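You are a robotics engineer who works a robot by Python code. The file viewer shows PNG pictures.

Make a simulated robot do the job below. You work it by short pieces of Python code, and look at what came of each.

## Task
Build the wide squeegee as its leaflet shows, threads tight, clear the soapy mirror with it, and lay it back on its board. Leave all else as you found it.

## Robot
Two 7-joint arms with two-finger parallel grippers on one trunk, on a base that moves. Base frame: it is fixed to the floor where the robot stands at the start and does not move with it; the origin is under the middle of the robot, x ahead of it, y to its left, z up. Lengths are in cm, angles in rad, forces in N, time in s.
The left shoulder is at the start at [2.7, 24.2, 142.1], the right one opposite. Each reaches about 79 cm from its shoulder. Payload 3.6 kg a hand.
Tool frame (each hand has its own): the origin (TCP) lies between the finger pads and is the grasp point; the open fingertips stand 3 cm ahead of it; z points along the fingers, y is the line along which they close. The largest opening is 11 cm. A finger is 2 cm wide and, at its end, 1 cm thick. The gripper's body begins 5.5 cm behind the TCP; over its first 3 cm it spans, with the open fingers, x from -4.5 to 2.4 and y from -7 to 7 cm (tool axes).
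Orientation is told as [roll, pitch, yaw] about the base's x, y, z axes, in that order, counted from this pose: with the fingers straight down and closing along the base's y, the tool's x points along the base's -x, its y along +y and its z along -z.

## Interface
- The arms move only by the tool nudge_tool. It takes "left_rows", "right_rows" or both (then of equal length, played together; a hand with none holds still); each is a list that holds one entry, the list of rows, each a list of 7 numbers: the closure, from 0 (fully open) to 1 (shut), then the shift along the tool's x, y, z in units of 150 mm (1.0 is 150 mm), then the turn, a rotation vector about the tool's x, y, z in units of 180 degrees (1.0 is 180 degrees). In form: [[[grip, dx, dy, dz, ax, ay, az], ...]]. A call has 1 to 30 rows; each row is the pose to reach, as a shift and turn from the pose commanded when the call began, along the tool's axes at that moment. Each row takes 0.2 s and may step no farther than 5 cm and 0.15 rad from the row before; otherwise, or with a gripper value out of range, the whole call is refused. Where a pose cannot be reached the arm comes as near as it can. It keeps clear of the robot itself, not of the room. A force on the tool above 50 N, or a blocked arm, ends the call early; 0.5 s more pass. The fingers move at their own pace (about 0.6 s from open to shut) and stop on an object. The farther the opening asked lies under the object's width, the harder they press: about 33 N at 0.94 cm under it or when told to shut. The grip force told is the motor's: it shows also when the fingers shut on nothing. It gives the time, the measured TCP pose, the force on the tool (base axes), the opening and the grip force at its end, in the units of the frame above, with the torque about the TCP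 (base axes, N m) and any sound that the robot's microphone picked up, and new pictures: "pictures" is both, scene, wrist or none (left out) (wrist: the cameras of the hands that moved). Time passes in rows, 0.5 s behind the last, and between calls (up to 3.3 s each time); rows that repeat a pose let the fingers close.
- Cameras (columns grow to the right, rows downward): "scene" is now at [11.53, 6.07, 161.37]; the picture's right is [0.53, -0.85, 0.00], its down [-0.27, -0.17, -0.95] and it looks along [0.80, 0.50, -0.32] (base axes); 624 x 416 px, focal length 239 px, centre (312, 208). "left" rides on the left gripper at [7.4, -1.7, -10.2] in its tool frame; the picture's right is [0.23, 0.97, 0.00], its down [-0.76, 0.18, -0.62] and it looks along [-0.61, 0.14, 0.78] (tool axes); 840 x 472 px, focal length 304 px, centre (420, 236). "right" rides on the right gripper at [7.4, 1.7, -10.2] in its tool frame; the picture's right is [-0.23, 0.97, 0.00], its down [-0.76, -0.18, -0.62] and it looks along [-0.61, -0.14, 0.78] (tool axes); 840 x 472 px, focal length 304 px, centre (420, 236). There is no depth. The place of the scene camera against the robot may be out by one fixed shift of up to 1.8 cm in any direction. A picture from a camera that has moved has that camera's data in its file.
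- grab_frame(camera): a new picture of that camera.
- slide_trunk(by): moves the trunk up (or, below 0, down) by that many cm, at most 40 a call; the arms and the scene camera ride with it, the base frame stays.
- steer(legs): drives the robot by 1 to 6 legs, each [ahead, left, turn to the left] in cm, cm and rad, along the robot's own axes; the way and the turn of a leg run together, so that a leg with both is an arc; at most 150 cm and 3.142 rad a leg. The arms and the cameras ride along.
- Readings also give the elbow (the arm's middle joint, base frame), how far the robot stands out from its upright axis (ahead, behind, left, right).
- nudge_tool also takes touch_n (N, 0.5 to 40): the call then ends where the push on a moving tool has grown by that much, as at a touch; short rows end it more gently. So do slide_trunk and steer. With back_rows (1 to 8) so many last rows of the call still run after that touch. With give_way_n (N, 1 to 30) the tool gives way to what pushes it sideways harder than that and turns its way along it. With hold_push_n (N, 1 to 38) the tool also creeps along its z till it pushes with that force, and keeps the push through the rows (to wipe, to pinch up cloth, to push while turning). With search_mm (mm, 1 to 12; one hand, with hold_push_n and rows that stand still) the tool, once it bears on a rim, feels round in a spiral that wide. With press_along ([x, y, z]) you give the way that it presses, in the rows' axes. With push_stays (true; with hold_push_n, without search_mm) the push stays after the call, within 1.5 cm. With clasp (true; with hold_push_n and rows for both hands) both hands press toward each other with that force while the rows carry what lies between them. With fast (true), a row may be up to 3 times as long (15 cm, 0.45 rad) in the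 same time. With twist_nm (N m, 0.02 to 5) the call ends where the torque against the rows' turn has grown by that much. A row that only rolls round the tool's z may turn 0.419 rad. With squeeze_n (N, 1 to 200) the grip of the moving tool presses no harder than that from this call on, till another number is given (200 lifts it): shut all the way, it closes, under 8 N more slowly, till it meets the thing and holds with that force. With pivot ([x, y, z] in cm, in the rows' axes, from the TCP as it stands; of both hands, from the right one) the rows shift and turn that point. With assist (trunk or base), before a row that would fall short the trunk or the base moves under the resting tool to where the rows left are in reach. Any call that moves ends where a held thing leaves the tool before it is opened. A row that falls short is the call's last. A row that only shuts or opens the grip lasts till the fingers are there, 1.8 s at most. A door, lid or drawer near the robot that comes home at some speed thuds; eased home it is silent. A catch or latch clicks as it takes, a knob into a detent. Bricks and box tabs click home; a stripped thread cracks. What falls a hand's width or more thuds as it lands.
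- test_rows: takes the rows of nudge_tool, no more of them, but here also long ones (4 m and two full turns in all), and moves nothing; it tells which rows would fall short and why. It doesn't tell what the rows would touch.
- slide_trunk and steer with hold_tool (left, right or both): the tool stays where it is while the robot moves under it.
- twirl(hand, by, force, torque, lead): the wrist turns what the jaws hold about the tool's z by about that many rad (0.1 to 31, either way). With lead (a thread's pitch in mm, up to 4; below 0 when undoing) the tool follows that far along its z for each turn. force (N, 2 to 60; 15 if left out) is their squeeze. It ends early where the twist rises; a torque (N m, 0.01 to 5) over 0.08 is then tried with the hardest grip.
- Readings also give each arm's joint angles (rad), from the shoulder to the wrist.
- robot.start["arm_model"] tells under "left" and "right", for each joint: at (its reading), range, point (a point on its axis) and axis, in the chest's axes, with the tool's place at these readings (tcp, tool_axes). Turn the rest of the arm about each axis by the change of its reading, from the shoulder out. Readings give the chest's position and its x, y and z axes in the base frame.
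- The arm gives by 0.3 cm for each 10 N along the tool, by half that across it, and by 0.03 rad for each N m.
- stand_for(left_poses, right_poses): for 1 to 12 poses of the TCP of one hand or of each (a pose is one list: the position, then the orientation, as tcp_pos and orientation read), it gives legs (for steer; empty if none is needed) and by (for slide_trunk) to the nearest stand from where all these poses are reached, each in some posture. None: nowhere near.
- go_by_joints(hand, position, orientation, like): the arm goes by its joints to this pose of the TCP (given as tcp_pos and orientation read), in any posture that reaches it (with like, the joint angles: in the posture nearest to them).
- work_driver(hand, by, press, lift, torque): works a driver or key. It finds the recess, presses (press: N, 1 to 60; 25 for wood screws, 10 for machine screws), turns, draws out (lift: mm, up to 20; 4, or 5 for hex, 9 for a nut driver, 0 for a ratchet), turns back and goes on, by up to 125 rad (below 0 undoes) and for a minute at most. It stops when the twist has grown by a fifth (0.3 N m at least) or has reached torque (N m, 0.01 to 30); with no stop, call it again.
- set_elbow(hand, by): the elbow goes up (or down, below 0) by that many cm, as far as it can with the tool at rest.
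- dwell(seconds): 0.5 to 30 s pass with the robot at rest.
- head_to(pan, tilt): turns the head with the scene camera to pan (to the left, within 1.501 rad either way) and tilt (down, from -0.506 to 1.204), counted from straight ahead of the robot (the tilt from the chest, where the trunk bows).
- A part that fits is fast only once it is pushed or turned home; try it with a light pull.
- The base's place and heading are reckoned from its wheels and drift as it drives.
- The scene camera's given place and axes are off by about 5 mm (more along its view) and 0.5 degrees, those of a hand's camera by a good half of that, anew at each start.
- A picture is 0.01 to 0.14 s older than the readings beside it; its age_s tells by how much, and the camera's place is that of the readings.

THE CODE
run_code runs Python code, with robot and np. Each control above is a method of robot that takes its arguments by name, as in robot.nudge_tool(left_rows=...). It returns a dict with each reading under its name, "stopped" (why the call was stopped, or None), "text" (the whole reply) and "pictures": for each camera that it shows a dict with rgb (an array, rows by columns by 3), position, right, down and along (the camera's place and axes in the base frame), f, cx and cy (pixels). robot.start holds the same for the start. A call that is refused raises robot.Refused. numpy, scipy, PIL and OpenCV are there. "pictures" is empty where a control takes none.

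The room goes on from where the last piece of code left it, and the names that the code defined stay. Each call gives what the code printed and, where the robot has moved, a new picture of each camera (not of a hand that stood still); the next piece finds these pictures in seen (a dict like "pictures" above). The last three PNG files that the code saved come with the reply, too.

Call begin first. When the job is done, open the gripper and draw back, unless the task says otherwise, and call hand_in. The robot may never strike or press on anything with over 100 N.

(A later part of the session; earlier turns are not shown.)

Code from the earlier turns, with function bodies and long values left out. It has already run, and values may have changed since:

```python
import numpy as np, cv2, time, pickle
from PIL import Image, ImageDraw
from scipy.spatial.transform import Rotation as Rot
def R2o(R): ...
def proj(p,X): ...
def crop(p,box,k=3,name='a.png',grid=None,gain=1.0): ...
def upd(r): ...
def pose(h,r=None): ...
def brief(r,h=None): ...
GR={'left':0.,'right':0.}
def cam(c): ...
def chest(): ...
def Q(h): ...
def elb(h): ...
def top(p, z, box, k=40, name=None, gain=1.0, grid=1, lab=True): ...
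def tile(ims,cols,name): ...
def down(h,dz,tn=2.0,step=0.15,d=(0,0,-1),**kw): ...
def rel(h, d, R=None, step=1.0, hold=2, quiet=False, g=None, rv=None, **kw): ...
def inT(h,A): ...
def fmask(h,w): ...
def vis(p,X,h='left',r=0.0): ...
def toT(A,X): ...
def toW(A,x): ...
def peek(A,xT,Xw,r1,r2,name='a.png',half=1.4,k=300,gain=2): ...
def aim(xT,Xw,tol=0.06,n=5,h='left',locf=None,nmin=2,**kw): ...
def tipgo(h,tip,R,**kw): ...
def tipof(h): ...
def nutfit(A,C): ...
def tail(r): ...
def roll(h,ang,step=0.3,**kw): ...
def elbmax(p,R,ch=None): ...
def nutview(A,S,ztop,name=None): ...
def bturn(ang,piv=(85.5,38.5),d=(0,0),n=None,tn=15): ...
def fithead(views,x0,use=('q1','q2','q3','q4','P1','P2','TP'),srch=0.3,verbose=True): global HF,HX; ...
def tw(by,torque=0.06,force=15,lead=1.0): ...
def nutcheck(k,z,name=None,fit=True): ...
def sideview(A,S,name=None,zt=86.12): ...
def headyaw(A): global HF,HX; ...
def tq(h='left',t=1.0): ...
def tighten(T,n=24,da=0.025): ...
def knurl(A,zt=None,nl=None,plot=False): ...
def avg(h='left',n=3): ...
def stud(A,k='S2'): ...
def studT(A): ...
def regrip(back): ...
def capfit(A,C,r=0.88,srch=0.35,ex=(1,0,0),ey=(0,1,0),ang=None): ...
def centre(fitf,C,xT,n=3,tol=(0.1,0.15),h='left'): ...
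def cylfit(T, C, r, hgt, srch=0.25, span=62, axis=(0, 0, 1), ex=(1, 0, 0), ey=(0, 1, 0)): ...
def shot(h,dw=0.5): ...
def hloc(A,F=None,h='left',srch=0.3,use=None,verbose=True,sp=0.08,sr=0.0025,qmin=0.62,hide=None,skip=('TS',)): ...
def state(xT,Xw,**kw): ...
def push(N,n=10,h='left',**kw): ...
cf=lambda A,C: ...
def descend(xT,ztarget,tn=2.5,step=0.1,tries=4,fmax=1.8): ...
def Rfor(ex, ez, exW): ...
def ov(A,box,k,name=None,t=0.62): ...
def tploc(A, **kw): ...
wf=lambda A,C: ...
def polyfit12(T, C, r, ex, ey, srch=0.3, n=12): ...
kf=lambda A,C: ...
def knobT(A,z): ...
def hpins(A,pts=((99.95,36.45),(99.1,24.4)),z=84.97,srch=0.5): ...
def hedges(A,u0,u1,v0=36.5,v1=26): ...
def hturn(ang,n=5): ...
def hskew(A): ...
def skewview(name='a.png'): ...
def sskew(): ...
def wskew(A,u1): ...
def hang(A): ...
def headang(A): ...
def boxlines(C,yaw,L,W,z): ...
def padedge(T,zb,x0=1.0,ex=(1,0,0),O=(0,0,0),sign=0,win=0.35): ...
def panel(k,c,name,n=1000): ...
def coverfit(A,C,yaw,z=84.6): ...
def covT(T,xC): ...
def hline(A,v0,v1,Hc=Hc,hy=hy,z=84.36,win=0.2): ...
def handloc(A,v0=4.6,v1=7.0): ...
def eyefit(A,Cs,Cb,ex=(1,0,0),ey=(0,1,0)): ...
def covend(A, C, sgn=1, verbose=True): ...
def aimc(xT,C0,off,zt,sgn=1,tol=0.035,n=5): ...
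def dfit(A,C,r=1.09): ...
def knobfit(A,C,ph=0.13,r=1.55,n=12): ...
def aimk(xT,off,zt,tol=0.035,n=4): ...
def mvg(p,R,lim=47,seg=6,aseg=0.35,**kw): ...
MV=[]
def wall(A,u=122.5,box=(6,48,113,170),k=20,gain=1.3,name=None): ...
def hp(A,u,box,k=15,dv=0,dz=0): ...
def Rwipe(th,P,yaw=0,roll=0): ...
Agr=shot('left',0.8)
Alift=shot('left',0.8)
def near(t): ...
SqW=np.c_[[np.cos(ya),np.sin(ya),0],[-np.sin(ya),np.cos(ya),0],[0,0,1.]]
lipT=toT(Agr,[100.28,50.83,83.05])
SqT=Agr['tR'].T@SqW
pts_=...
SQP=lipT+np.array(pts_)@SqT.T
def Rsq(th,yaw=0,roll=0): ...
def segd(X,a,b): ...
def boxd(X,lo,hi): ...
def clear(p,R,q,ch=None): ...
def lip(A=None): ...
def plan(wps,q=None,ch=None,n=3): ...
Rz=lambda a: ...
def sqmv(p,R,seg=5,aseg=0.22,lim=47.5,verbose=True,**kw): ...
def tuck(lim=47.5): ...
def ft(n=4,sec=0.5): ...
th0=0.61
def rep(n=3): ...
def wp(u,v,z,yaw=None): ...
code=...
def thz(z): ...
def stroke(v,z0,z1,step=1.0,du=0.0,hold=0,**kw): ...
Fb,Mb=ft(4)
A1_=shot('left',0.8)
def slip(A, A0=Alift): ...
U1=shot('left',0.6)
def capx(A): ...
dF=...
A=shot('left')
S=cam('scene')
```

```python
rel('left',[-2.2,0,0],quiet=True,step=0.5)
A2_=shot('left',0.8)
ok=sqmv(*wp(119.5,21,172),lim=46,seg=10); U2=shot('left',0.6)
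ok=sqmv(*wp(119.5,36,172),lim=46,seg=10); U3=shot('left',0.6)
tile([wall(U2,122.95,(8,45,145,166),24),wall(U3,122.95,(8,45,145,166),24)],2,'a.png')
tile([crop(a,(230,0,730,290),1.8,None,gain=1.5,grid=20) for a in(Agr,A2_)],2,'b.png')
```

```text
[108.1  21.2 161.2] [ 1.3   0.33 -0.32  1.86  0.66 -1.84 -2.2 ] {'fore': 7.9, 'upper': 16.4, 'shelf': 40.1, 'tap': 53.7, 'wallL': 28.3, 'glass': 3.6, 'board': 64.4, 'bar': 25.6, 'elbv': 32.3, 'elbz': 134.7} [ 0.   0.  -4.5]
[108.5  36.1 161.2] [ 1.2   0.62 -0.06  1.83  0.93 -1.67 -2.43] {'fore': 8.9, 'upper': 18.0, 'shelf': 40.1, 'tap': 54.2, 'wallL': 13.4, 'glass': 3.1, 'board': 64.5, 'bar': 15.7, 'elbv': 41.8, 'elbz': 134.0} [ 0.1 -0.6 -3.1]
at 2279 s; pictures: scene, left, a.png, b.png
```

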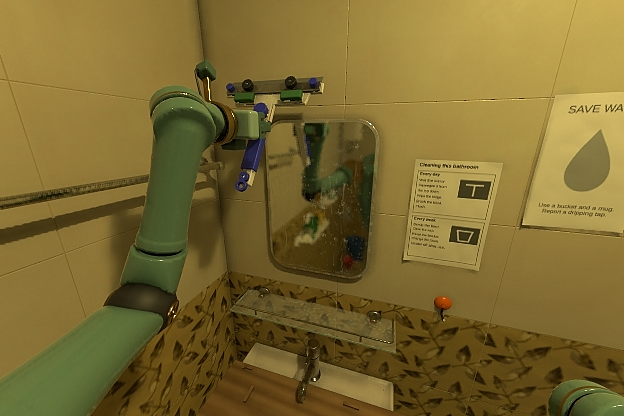

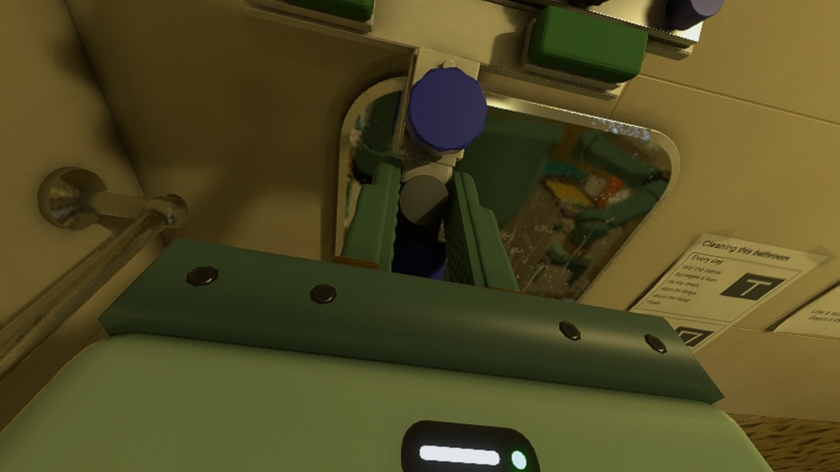

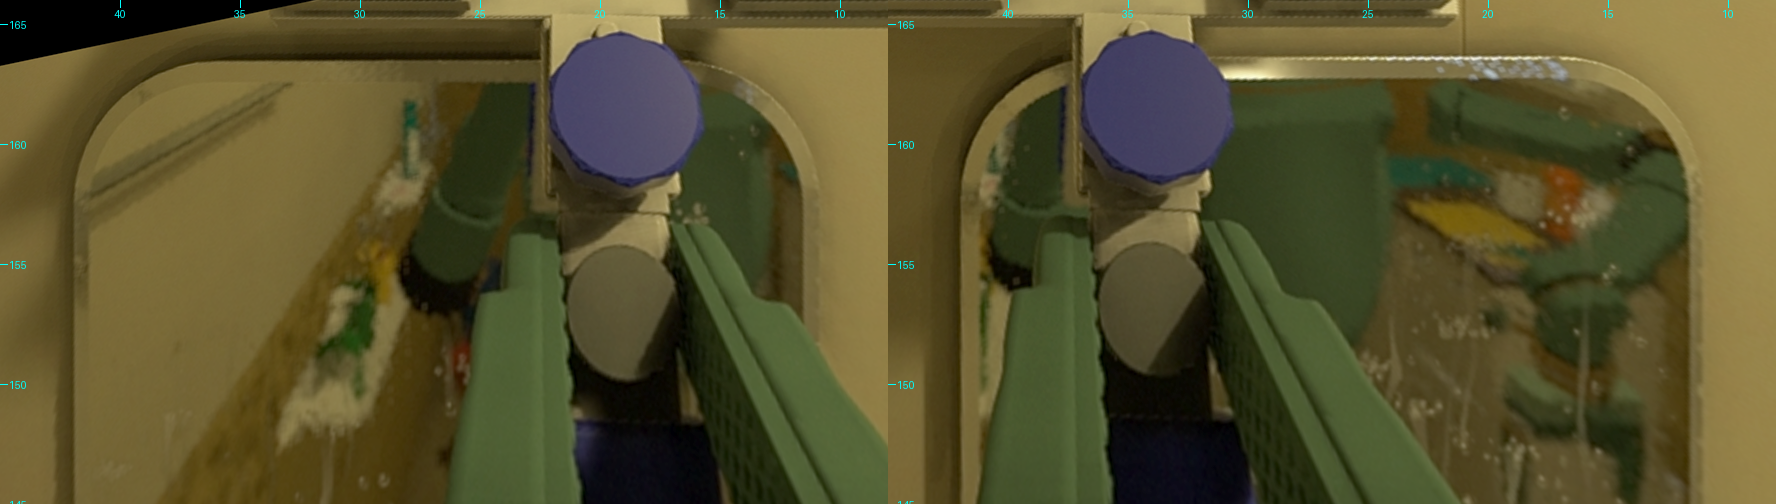

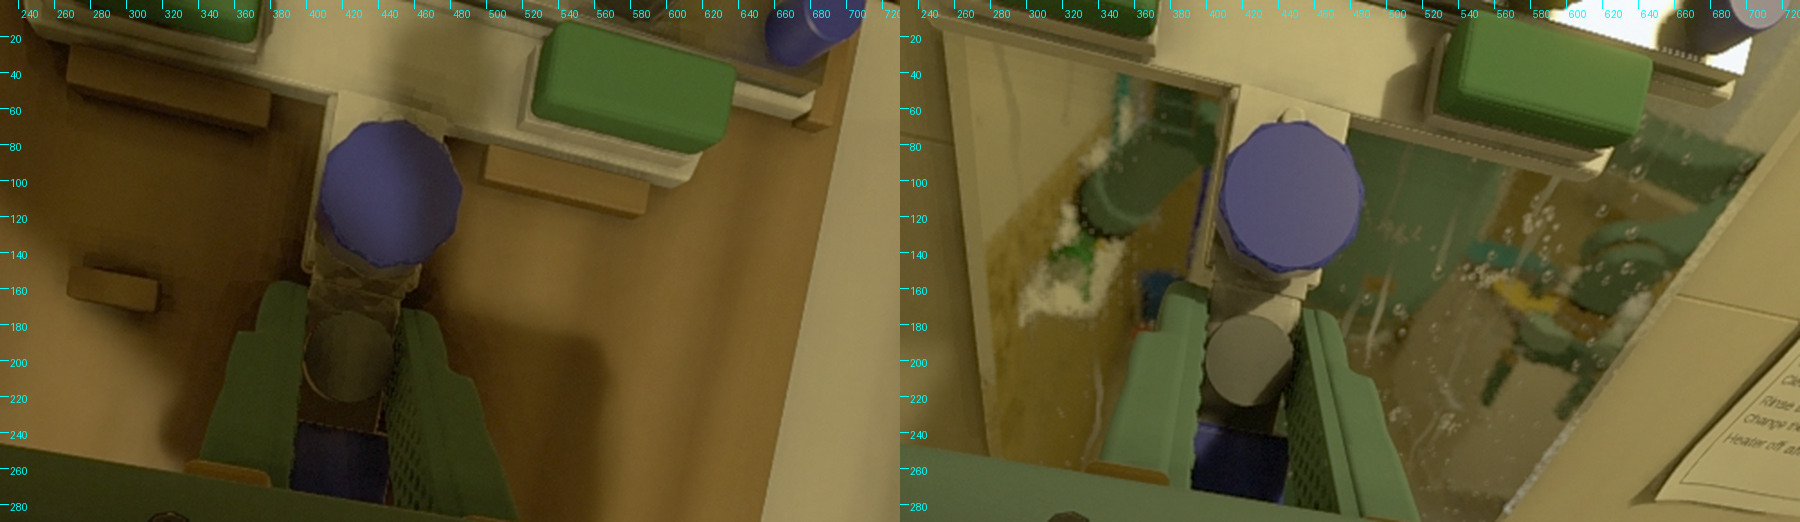

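```python
code='''
def setslip(phi):
    global lipT,SqT,SQP,PHI
    PHI=phi; Rr_=Rot.from_rotvec(SqT0[:,0]*phi).as_matrix()
    lipT=G0+Rr_@(lipT0-G0); SqT=Rr_@SqT0; SQP=lipT+np.array(pts_)@SqT.T
def probe(v,z,u0=121.7,upd_=True,**kw):
    global Fb,Mb
    if not sqmv(*wp(u0,v,z),lim=47.5,seg=10,verbose=False): return None
    Fb,Mb=ft(3)
    r=down('left',2.6,tn=2.5,step=0.1,d=(1,0,0)); dF,dM=rep(2)
    if -dF[0]<0.6: r=down('left',1.0,tn=2.5,step=0.1,d=(1,0,0)); dF,dM=rep(2)
    du=lip()[0]-UG; p,R=pose('left'); lev=(R@(lipT-G0))[2]
    if upd_ and -dF[0]>0.6: setslip(PHI+du/lev); print('   slip now',round(PHI,3),'lip',lip().round(2))
    return dF
'''
exec(code); open('h31.py','w').write(code)
lipT0,SqT0=lipT.copy(),SqT.copy(); G0=toT(Agr,[100.2,36.9,83.8]); UG=123.05
setslip(0.055); print(lipT0,lipT,lip())
th0=np.radians(48)
dF=probe(31,152)
pr=pose('left')[1].T@np.array([1.,0,0])
r=stroke(31,152,134,step=1.0,hold_push_n=3.3,press_along=[float(x) for x in pr]); print(r['text'][-300:]); dF,dM=rep(1)
rel('left',[-2.0,0,0],quiet=True,step=0.7)
S=cam('scene'); crop(S,(240,100,400,290),6,'a.png')
```

```text
[10.668 -0.272 11.181] [11.124 -0.27  10.564] [119.111  35.892 172.327]
t=2287.6 stop=stopped in row 17 (left hand): the force on the tool changed by as much as was asked; the commanded pose now lies on the row's line, as far along as the tool got
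  left: p=[109.79  31.06 144.29] o=[-0.062  1.29   3.054] F=[-0.  -0.4 -3.2] M=[0.01 0.22 0.01] w=2.27 ff=31.7 el=[ 78.  40. 125.]
lip [123.04  30.82 152.01] yaw -0.0007 dF [-0.76 -0.01 -0.1 ] dM [ 0.    -0.032 -0.022] r_v -2.6
   slip now 0.054 lip [123.05  30.82 152.01]
t=2292.7 stop=None
  left: p=[110.03  31.04 126.25] o=[-0.06   1.296  3.057] F=[-0.4 -0.7 -2.3] M=[0.   0.17 0.  ] w=2.27 ff=31.9 el=[ 69.  43. 118.]
  lip [123.22  30.83 134.09]
 [2.269, -2.269]
trunk travel left (down, up): [-52.5, 23.9]
robot x, y, heading: [43.15, 21.41, 0.213]
stands out: [60.5, 29.4, 48.9, 47.0]
chest position: [44.3, 21.22, 141.15]
chest axes: [[0.9777, 0.2089, -0.021], [-0.2089, 0.9779, -0.0001], [0.0205, 0.0045, 0.9998]]
head pan, tilt: [0.468, 0.3]
lip [123.24  30.82 134.  ] yaw 0.0024 dF [-1.58  0.08  0.8 ] dM [-0.018 -0.207 -0.007] r_v -1.1
at 2294 s; pictures: scene, left, a.png
```

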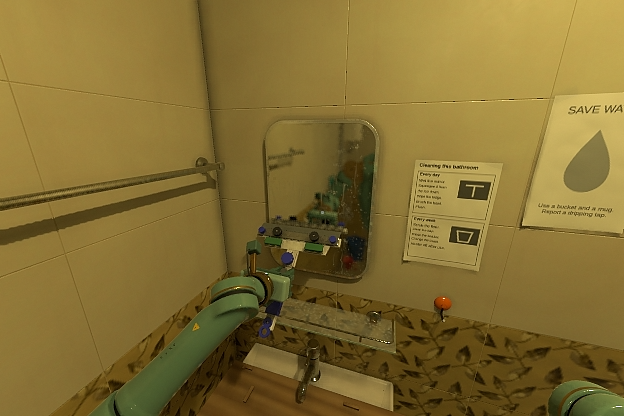

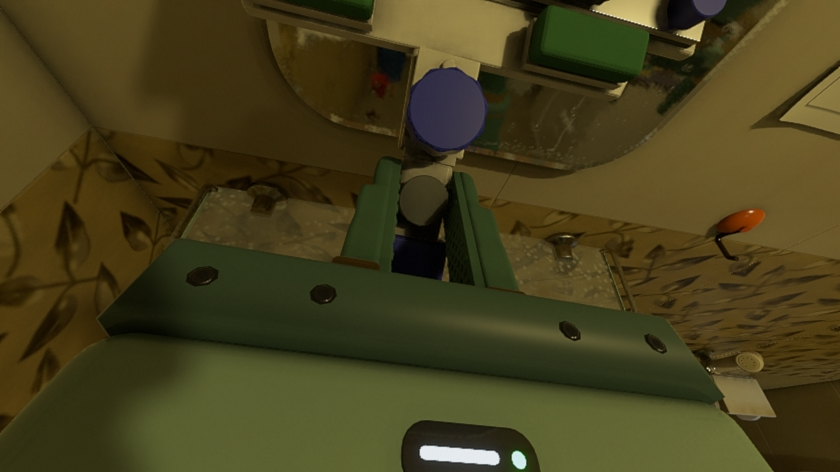

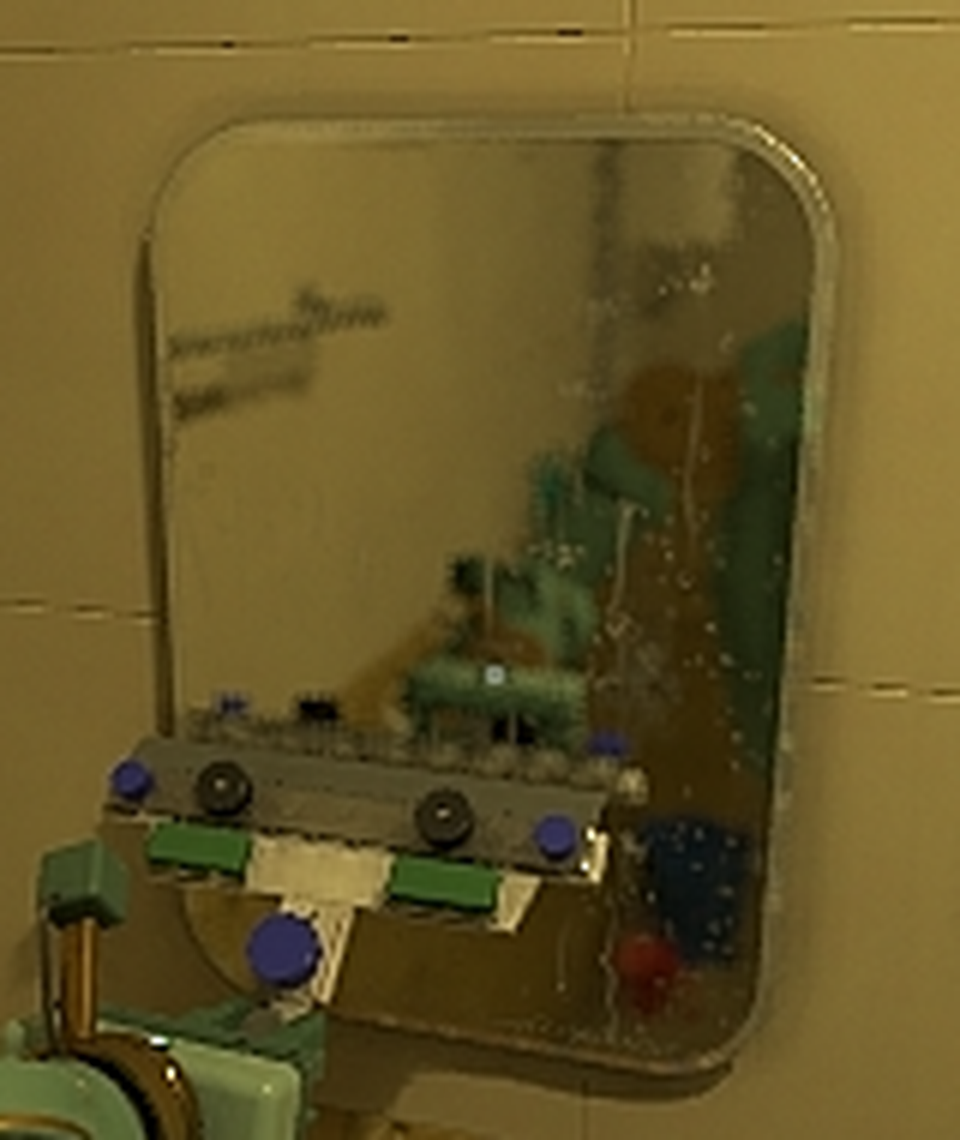

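```python
th0=np.radians(42)
def look(v,z,u=119.5):
    sqmv(*wp(u,v,z),lim=47.5,seg=10,verbose=False); return shot('left',0.6)
Ua=look(38,160)
dF=probe(31,156)
stroke(31,156,155,step=0.25,du=0.38)
stroke(31,155,134,step=1.0,du=0.15); dF,dM=rep(1)
rel('left',[-2.0,0,0],quiet=True,step=0.7)
Ub=look(38,160)
tile([wall(a,122.95,(8,38,130,158),30) for a in(Ua,Ub)],2,'a.png')
```

```text
elbow [ 76.  48. 130.] -> [ 78.  42. 127.] 
t=2308.5 stop=stopped in row 15 (left hand): the force on the tool changed by as much as was asked; the commanded pose now lies on the row's line, as far along as the tool got
  left: p=[110.71  31.06 146.87] o=[-0.148  1.389  2.975] F=[-0.5  0.4 -3.5] M=[0.01 0.12 0.02] w=2.27 ff=31.7 el=[ 79.  38. 125.]
lip [123.09  30.84 155.92] yaw 0.0063 dF [-0.5   0.02 -0.57] dM [ 0.     0.011 -0.02 ] r_v -4.4
t=2310.6 stop=stopped in row 2 (left hand): the force on the tool changed by as much as was asked; the commanded pose now lies on the row's line, as far along as the tool got
  left: p=[110.72  31.05 146.88] o=[-0.147  1.388  2.977] F=[-1.5  0.3 -3.7] M=[0.02 0.13 0.07] w=2.27 ff=32.4 el=[ 79.  38. 125.]
lip [123.11  30.8  155.93] yaw 0.0033 dF [-0.27 -0.25  0.02] dM [ 0.019 -0.039  0.005] r_v 11.9
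t=2312.6 stop=None
  left: p=[110.84  31.14 146.12] o=[-0.156  1.4    2.968] F=[-3.3 -0.2 -2.5] M=[ 0.04 -0.31  0.03] w=2.27 ff=31.7 el=[ 79.  38. 125.]
  lip [123.13  30.93 155.31]
t=2317.2 stop=None
  left: p=[111.2   31.06 125.  ] o=[-0.129  1.394  2.991] F=[-2.1  0.1 -2.4] M=[-0.07 -0.13 -0.07] w=2.27 ff=32.2 el=[ 68.  40. 115.]
  lip [123.55  30.83 134.11]
lip [123.54  30.81 134.11] yaw 0.0017 dF [-1.8  0.3  0.8] dM [-0.103 -0.261 -0.18 ] r_v -12.1
at 2325 s; pictures: scene, left, a.png
```

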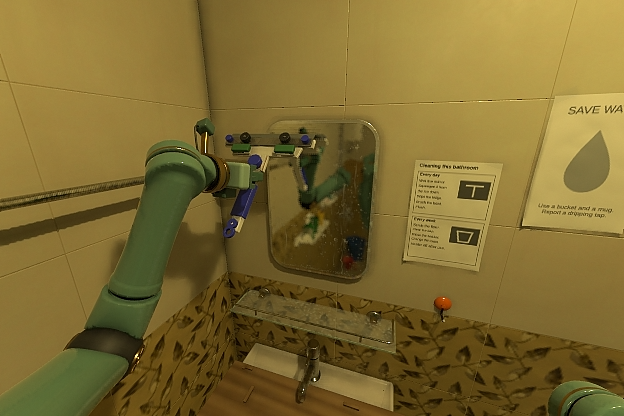

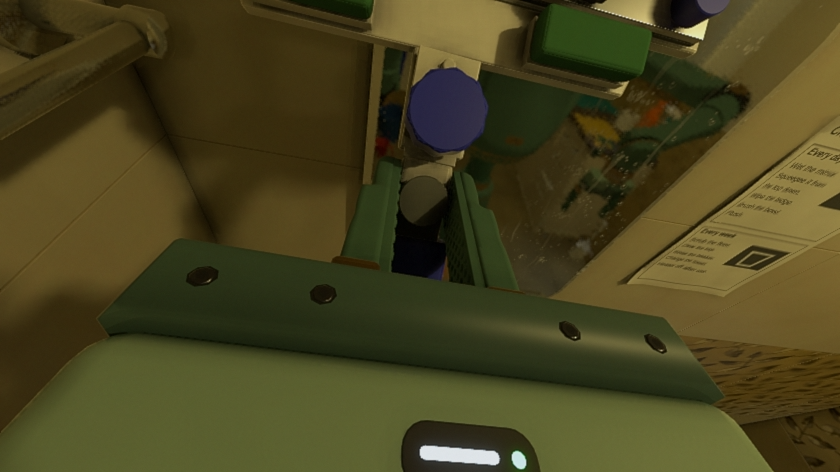

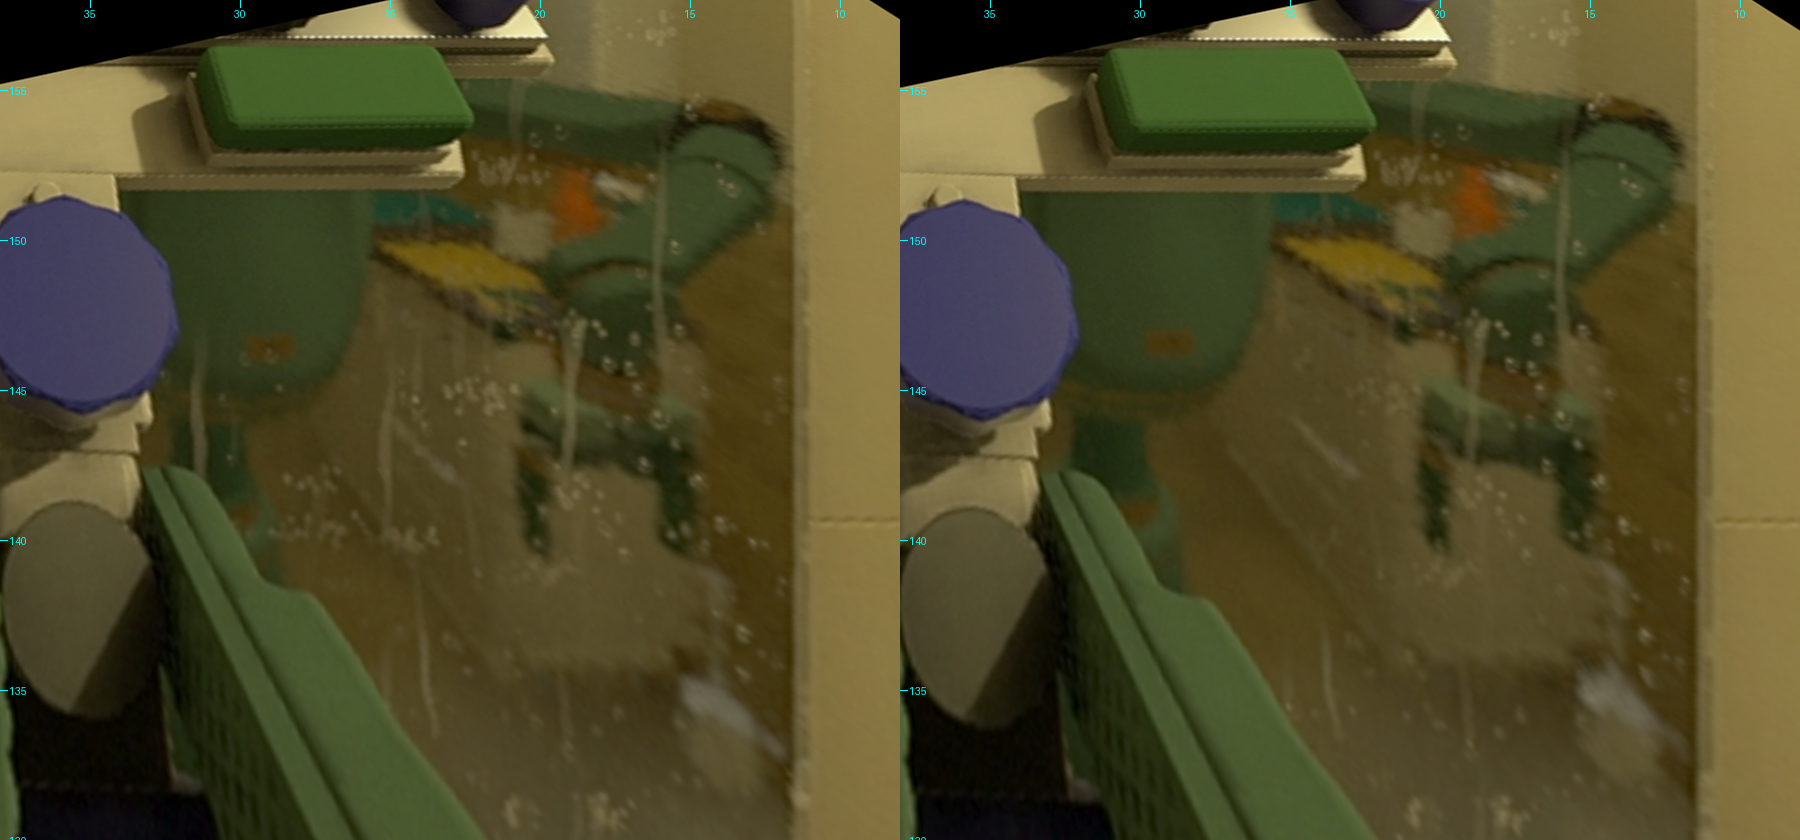

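```python
seq=[('Agr',Agr),('A1',A1_),('A2',A2_),('Ua',Ua),('Ub',Ub)]
ims=[]
for k,a in seq:
    im=crop(a,(560,0,740,120),4,None,gain=1.6,grid=10); ImageDraw.Draw(im).text((40,460),k,fill=(255,255,255)); ims.append(im)
tile(ims,3,'a.png')
ims=[]
for k,a in seq:
    im=crop(a,(370,50,500,280),2.9,None,gain=1.8,grid=10); ims.append(im)
tile(ims,5,'b.png')
T0=inT('left',Agr); Cn=toT(Agr,[100.28+12.4,46.1,83.7]); Cp=toT(Agr,[100.28+8.9,43.2,82.95])
for ph in(0,0.02,0.055,0.08,0.1): Rr_=Rot.from_rotvec(SqT0[:,0]*ph).as_matrix(); print(ph,proj(T0,G0+Rr_@(Cn-G0)).round(1),proj(T0,G0+Rr_@(Cp-G0)).round(1))
```

```text
0 [677.5  61.4] [598.4 107. ]
0.02 [680.9  59.7] [600.1 105.9]
0.055 [687.   56.8] [603.2 104.1]
0.08 [691.5  54.7] [605.4 102.8]
0.1 [695.1  53.2] [607.2 101.9]
at 2325 s; pictures: b.png
```

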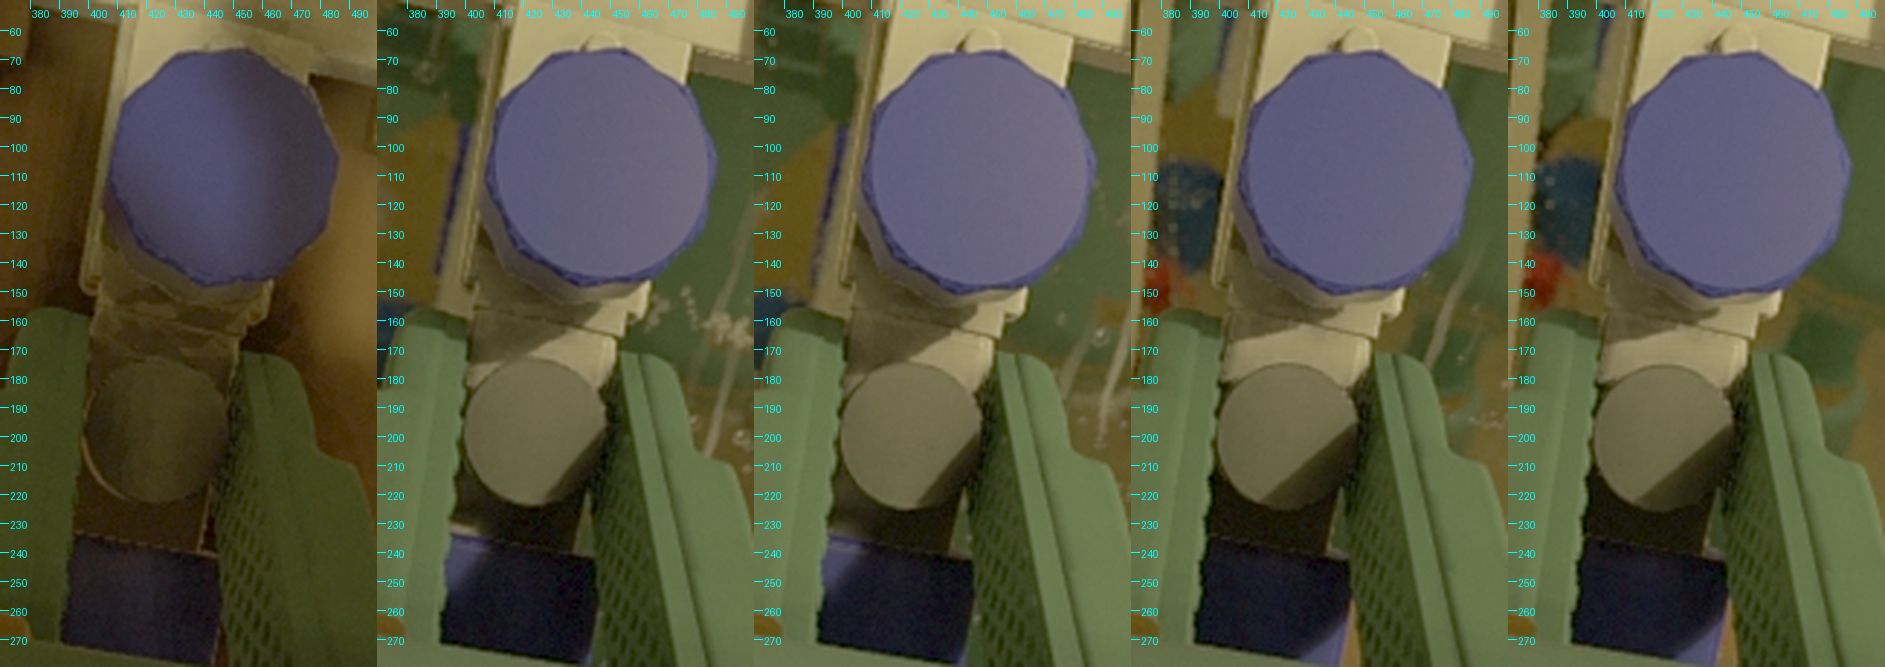

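```python
ims=[]
for k,a in seq:
    im=crop(a,(590,0,730,115),4,None,gain=1.6,grid=10); ImageDraw.Draw(im).text((40,440),k,fill=(255,255,255)); ims.append(im)
tile(ims,3,'c.png')
```

```text
at 2325 s; pictures: c.png
```

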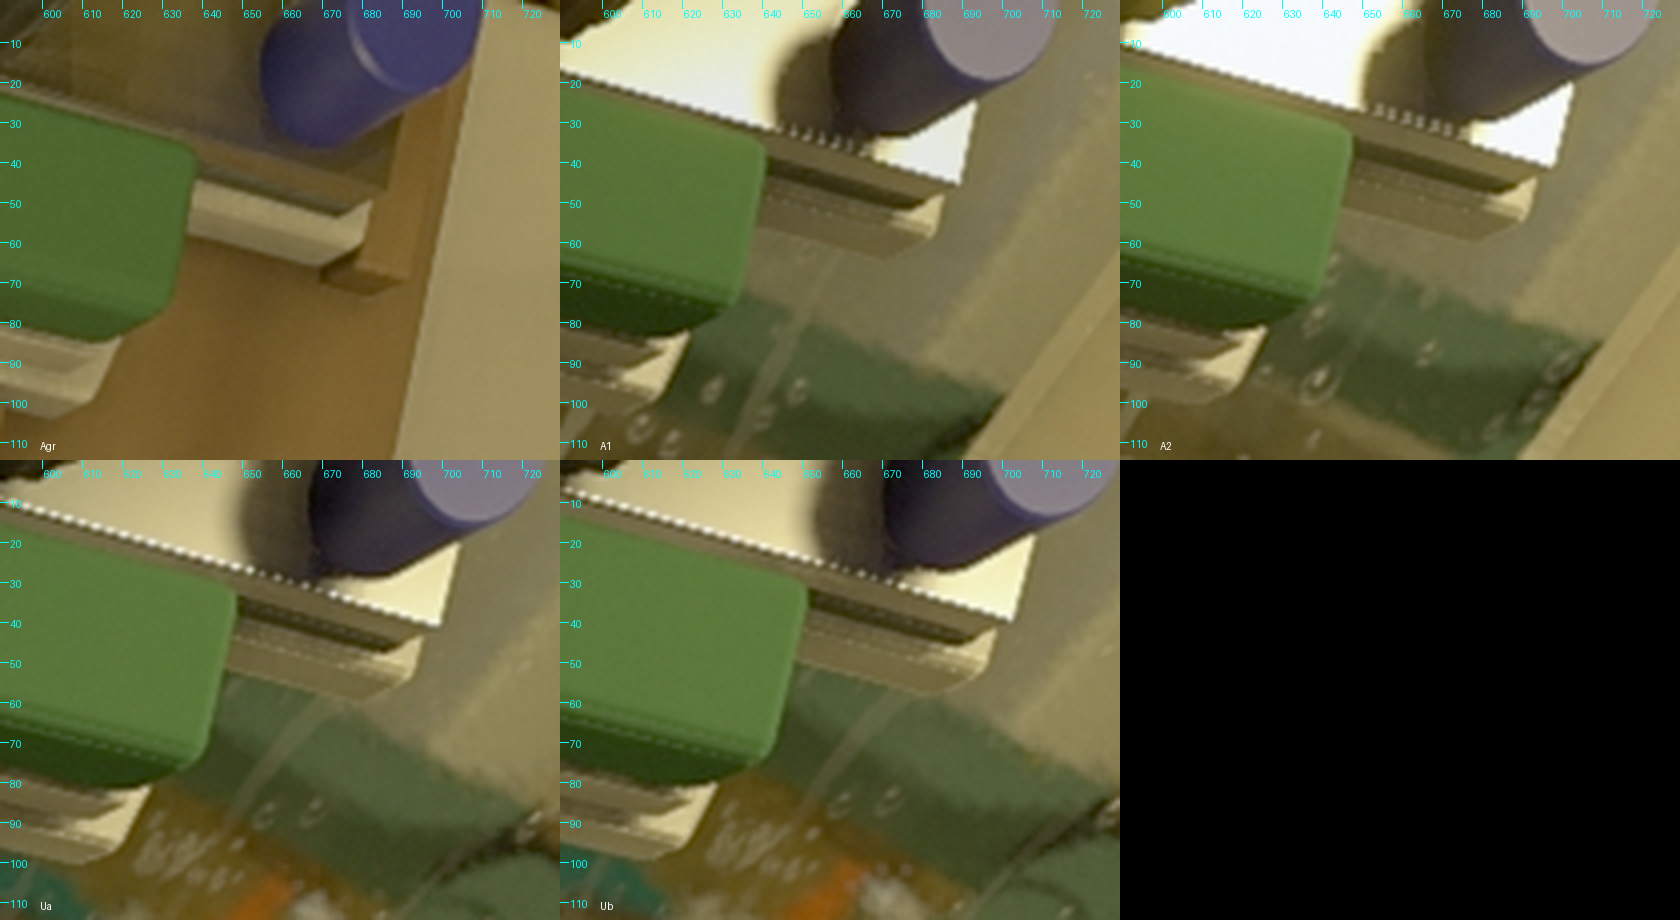

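```python
setslip(0.091); th0=0.61
Rb=SqW@SqT.T; lipB=np.array([100.28,50.83,83.05]); pB=lipB-Rb@lipT; print(pB,R2o(Rb))
ok=sqmv(np.array([118,26.3,146])-Rsq(0.61)@lipT,Rsq(0.61),lim=48,seg=7) and sqmv([100,25,123],Rsq(1.1),lim=52) and sqmv([92,24,114],Rsq(1.5),lim=52) and sqmv([90,25,104],Rsq(1.57),lim=52)
print(elb('left').round(1))
ok=ok and sqmv([90,27,100],Rz(-0.8)@Rb,lim=52) and sqmv([96,31,96],Rb,lim=52)
upd(robot.head_to(pan=0.8,tilt=0.75))
```

```text
[100.108  35.896  86.215] [ 0.008  0.518 -1.595]
[107.   26.7 135.5] [ 0.47  0.48 -0.15  2.15  0.36 -1.31 -2.3 ] {'fore': 12.0, 'upper': 24.1, 'shelf': 17.3, 'tap': 29.0, 'wallL': 22.9, 'glass': 4.7, 'board': 38.5, 'bar': 16.0, 'elbv': 39.2, 'elbz': 117.1} [ 0.7  0.3 -3.6]
[100.  25. 123.] [ 0.29  0.37 -0.13  2.27  0.67 -1.86 -2.15] {'fore': 9.0, 'upper': 16.6, 'shelf': 15.3, 'tap': 27.5, 'wallL': 24.5, 'glass': 8.1, 'board': 30.4, 'bar': 27.9, 'elbv': 36.9, 'elbz': 113.7} [-0.2  0.4 -3.5]
[ 92.   23.8 114.3] [ 0.12  0.21 -0.08  2.33  0.94 -2.31 -2.  ] {'fore': 5.0, 'upper': 11.1, 'shelf': 6.7, 'tap': 18.3, 'wallL': 25.7, 'glass': 15.9, 'board': 27.0, 'bar': 40.1, 'elbv': 32.9, 'elbz': 111.0} [-0.   0.2 -2.3]
[ 89.9  25.1 104.1] [-0.08  0.34 -0.15  2.18  0.71 -1.84 -2.14] {'fore': 9.3, 'upper': 16.8, 'shelf': 9.1, 'tap': 9.5, 'wallL': 24.5, 'glass': 18.1, 'board': 17.8, 'bar': 49.7, 'elbv': 37.5, 'elbz': 111.3} [ 0.4  0.8 -2.7]
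[ 55.8  37.6 111.2]
[ 90.1  27.1 100. ] [-0.03  0.03 -0.1   1.96  0.23 -1.96 -1.57] {'fore': 10.9, 'upper': 20.3, 'shelf': 7.1, 'tap': 3.9, 'wallL': 15.4, 'glass': 13.3, 'board': 13.6, 'bar': 51.6, 'elbv': 28.0, 'elbz': 109.7} [ 0.2 -0.4 -3.3]
[96.  30.9 95.9] [ 0.35 -0.14  0.19  1.36 -0.04 -2.   -0.99] {'fore': 12.0, 'upper': 24.2, 'shelf': 10.4, 'tap': 11.4, 'wallL': 15.8, 'glass': 14.3, 'board': 9.6, 'bar': 56.0, 'elbv': 22.0, 'elbz': 112.7} [ 0.3 -0.1 -3. ]
at 2350 s; pictures: scene, left
```

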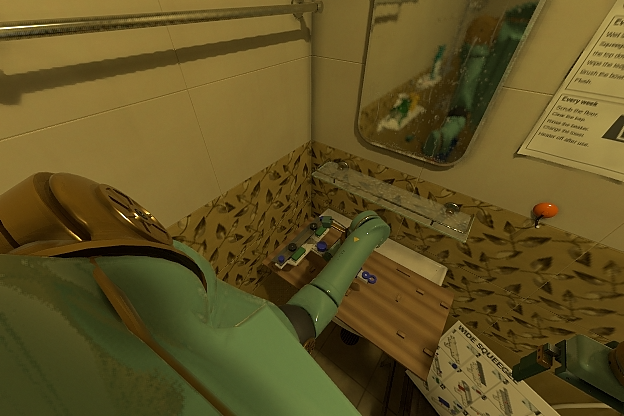

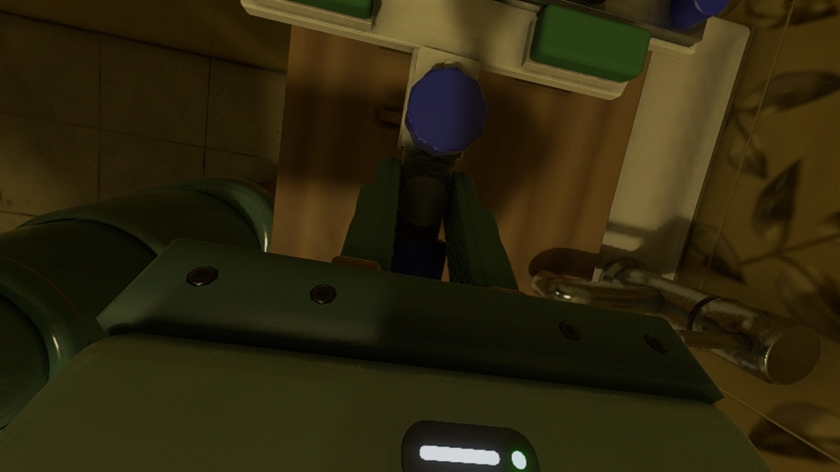

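```python
r=upd(robot.set_elbow(hand='left',by=4)); print(elb('left').round(1),Q('left'))
ok=sqmv(pB+np.array([0,0,4.5]),Rb,lim=52)
r=upd(robot.slide_trunk(by=-6,hold_tool='left')); print(r['stopped'],chest()[0].round(1),elb('left').round(1),pose('right')[0].round(1))
ok=sqmv(pB+np.array([0,0.1,1.3]),Rb,lim=52)
A=shot('left',0.7); print(lip(A),R2o(A['tR']))
tile([top(Agr,83.5,(88,114,35,50),36,None,gain=1.7),top(A,83.5,(88,114,35,50),36,None,gain=1.7),top(A,84.8,(88,114,35,50),36,None,gain=1.7)],3,'a.png')
```

```text
[ 71.4  37.2 116.5] [ 0.496  0.454 -0.674  1.368  1.019 -2.264 -0.195]
[100.1  35.8  90.7] [ 0.64  0.42 -0.8   0.91  0.83 -1.78 -0.5 ] {'fore': 11.9, 'upper': 25.8, 'shelf': 14.6, 'tap': 5.7, 'wallL': 10.8, 'glass': 10.3, 'board': 4.4, 'bar': 60.3, 'elbv': 35.5, 'elbz': 118.3} [ 0.4 -0.6 -3. ]
None [ 49.6   4.  135.3] [ 74.1  38.7 112.8] [ 85.2 -16.  106. ]
[100.1  35.9  87.4] [ 0.62  0.49 -0.76  1.1   0.91 -1.93 -0.42] {'fore': 12.2, 'upper': 23.4, 'shelf': 17.9, 'tap': 5.7, 'wallL': 10.7, 'glass': 10.3, 'board': 1.2, 'bar': 63.5, 'elbv': 37.7, 'elbz': 112.7} [ 0.5 -0.4 -2.9]
[100.158  50.952  84.341] [ 0.012  0.521 -1.59 ]
at 2358 s; pictures: scene, right, left, a.png
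```

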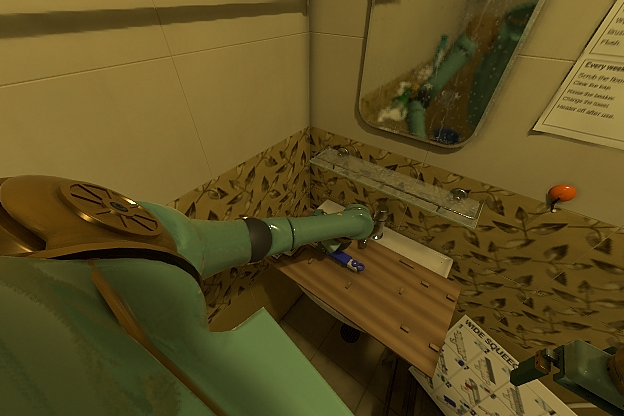

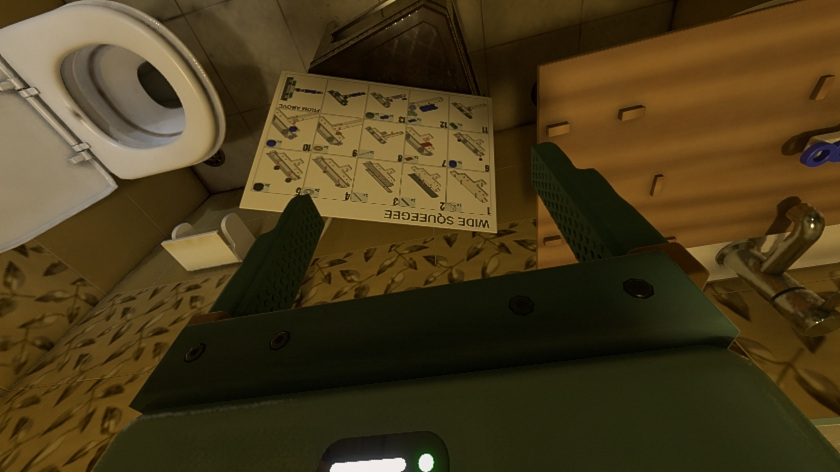

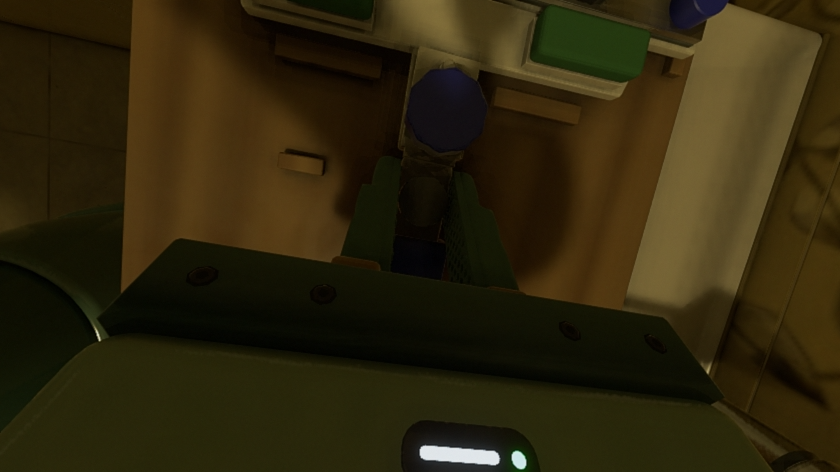

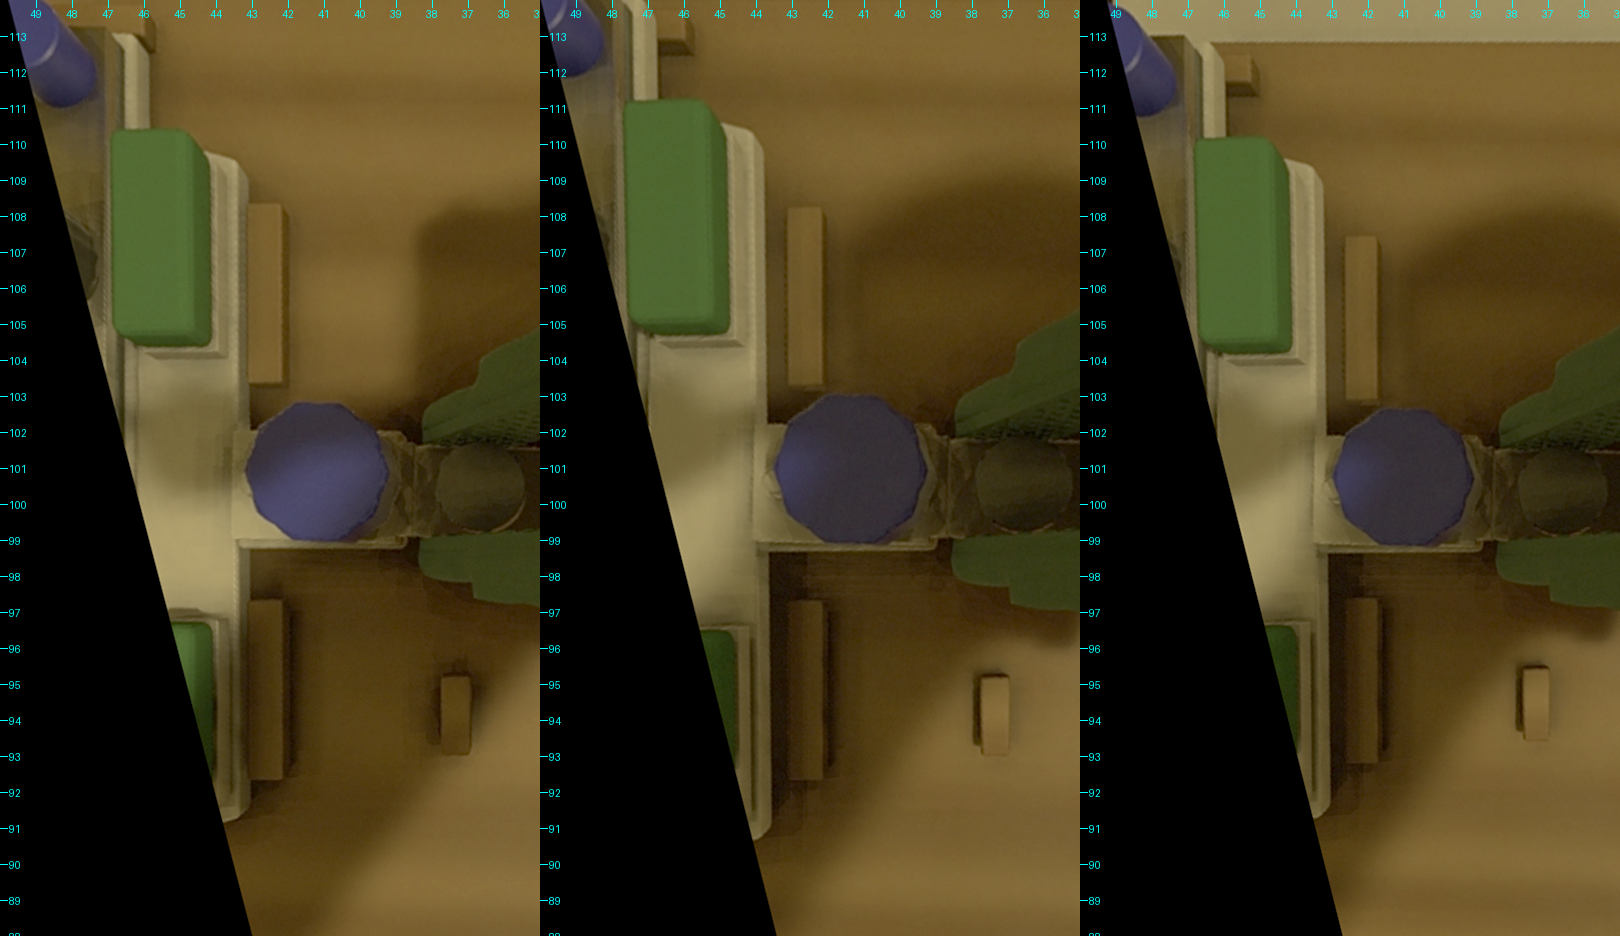

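```python
rel('left',[0.08,0.02,0],rv=[0,0,-0.004],quiet=True)
Fb,Mb=ft(3)
for i in range(4):
    r=down('left',1.6 if i==0 else 0.5,tn=2.5,step=0.1); F,M=ft(2); print(lip().round(2),(F-Fb).round(2),(M-Mb).round(3))
    if (F-Fb)[2]>2.3 or lip()[2]<82.8: break
A=shot('left',0.7); print(lip(A),R2o(A['tR']))
tile([top(Agr,83.5,(88,114,35,50),36,None,gain=1.7),top(A,83.5,(88,114,35,50),36,None,gain=1.7)],2,'a.png')
```

```text
t=2362.0 stop=stopped in row 8 (left hand): the force on the tool changed by as much as was asked; the commanded pose now lies on the row's line, as far along as the tool got
  left: p=[100.2   36.01  86.89] o=[ 0.012  0.514 -1.597] F=[ 0.6 -0.4 -2.7] M=[-0.19 -0.    0.  ] w=2.27 ff=31.6 el=[ 74.  38. 113.]
[100.42  50.95  83.63] [-0.22  0.06  0.24] [0.013 0.024 0.047]
t=2364.4 stop=stopped in row 4 (left hand): the force on the tool changed by as much as was asked; the commanded pose now lies on the row's line, as far along as the tool got
  left: p=[100.22  36.05  86.62] o=[ 0.009  0.515 -1.594] F=[-2.2  0.3 -3.2] M=[-0.22  0.08  0.14] w=2.27 ff=31.9 el=[ 75.  37. 112.]
[100.4   50.97  83.4 ] [-1.85 -0.48 -0.06] [-0.022  0.074  0.137]
t=2366.7 stop=stopped in row 4 (left hand): the force on the tool changed by as much as was asked; the commanded pose now lies on the row's line, as far along as the tool got
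  left: p=[100.21  35.97  86.63] o=[ 0.008  0.518 -1.597] F=[-1.4 -0.1 -1.9] M=[-0.06  0.15  0.1 ] w=2.27 ff=31.4 el=[ 75.  37. 112.]
[100.42  50.9   83.46] [-0.83 -0.78  1.26] [0.106 0.213 0.102]
t=2369.1 stop=stopped in row 5 (left hand): the force on the tool changed by as much as was asked; the commanded pose now lies on the row's line, as far along as the tool got
  left: p=[100.25  35.9   86.37] o=[ 0.001  0.527 -1.598] F=[-0.8 -0.8 -0.8] M=[-0.02 -0.02  0.07] w=2.27 ff=31.6 el=[ 75.  37. 112.]
[100.44  50.94  83.25] [-0.48 -1.16  2.17] [ 0.201  0.252 -0.048]
[100.418  50.918  83.241] [ 0.006  0.523 -1.598]
at 2371 s; pictures: scene, left, a.png
```

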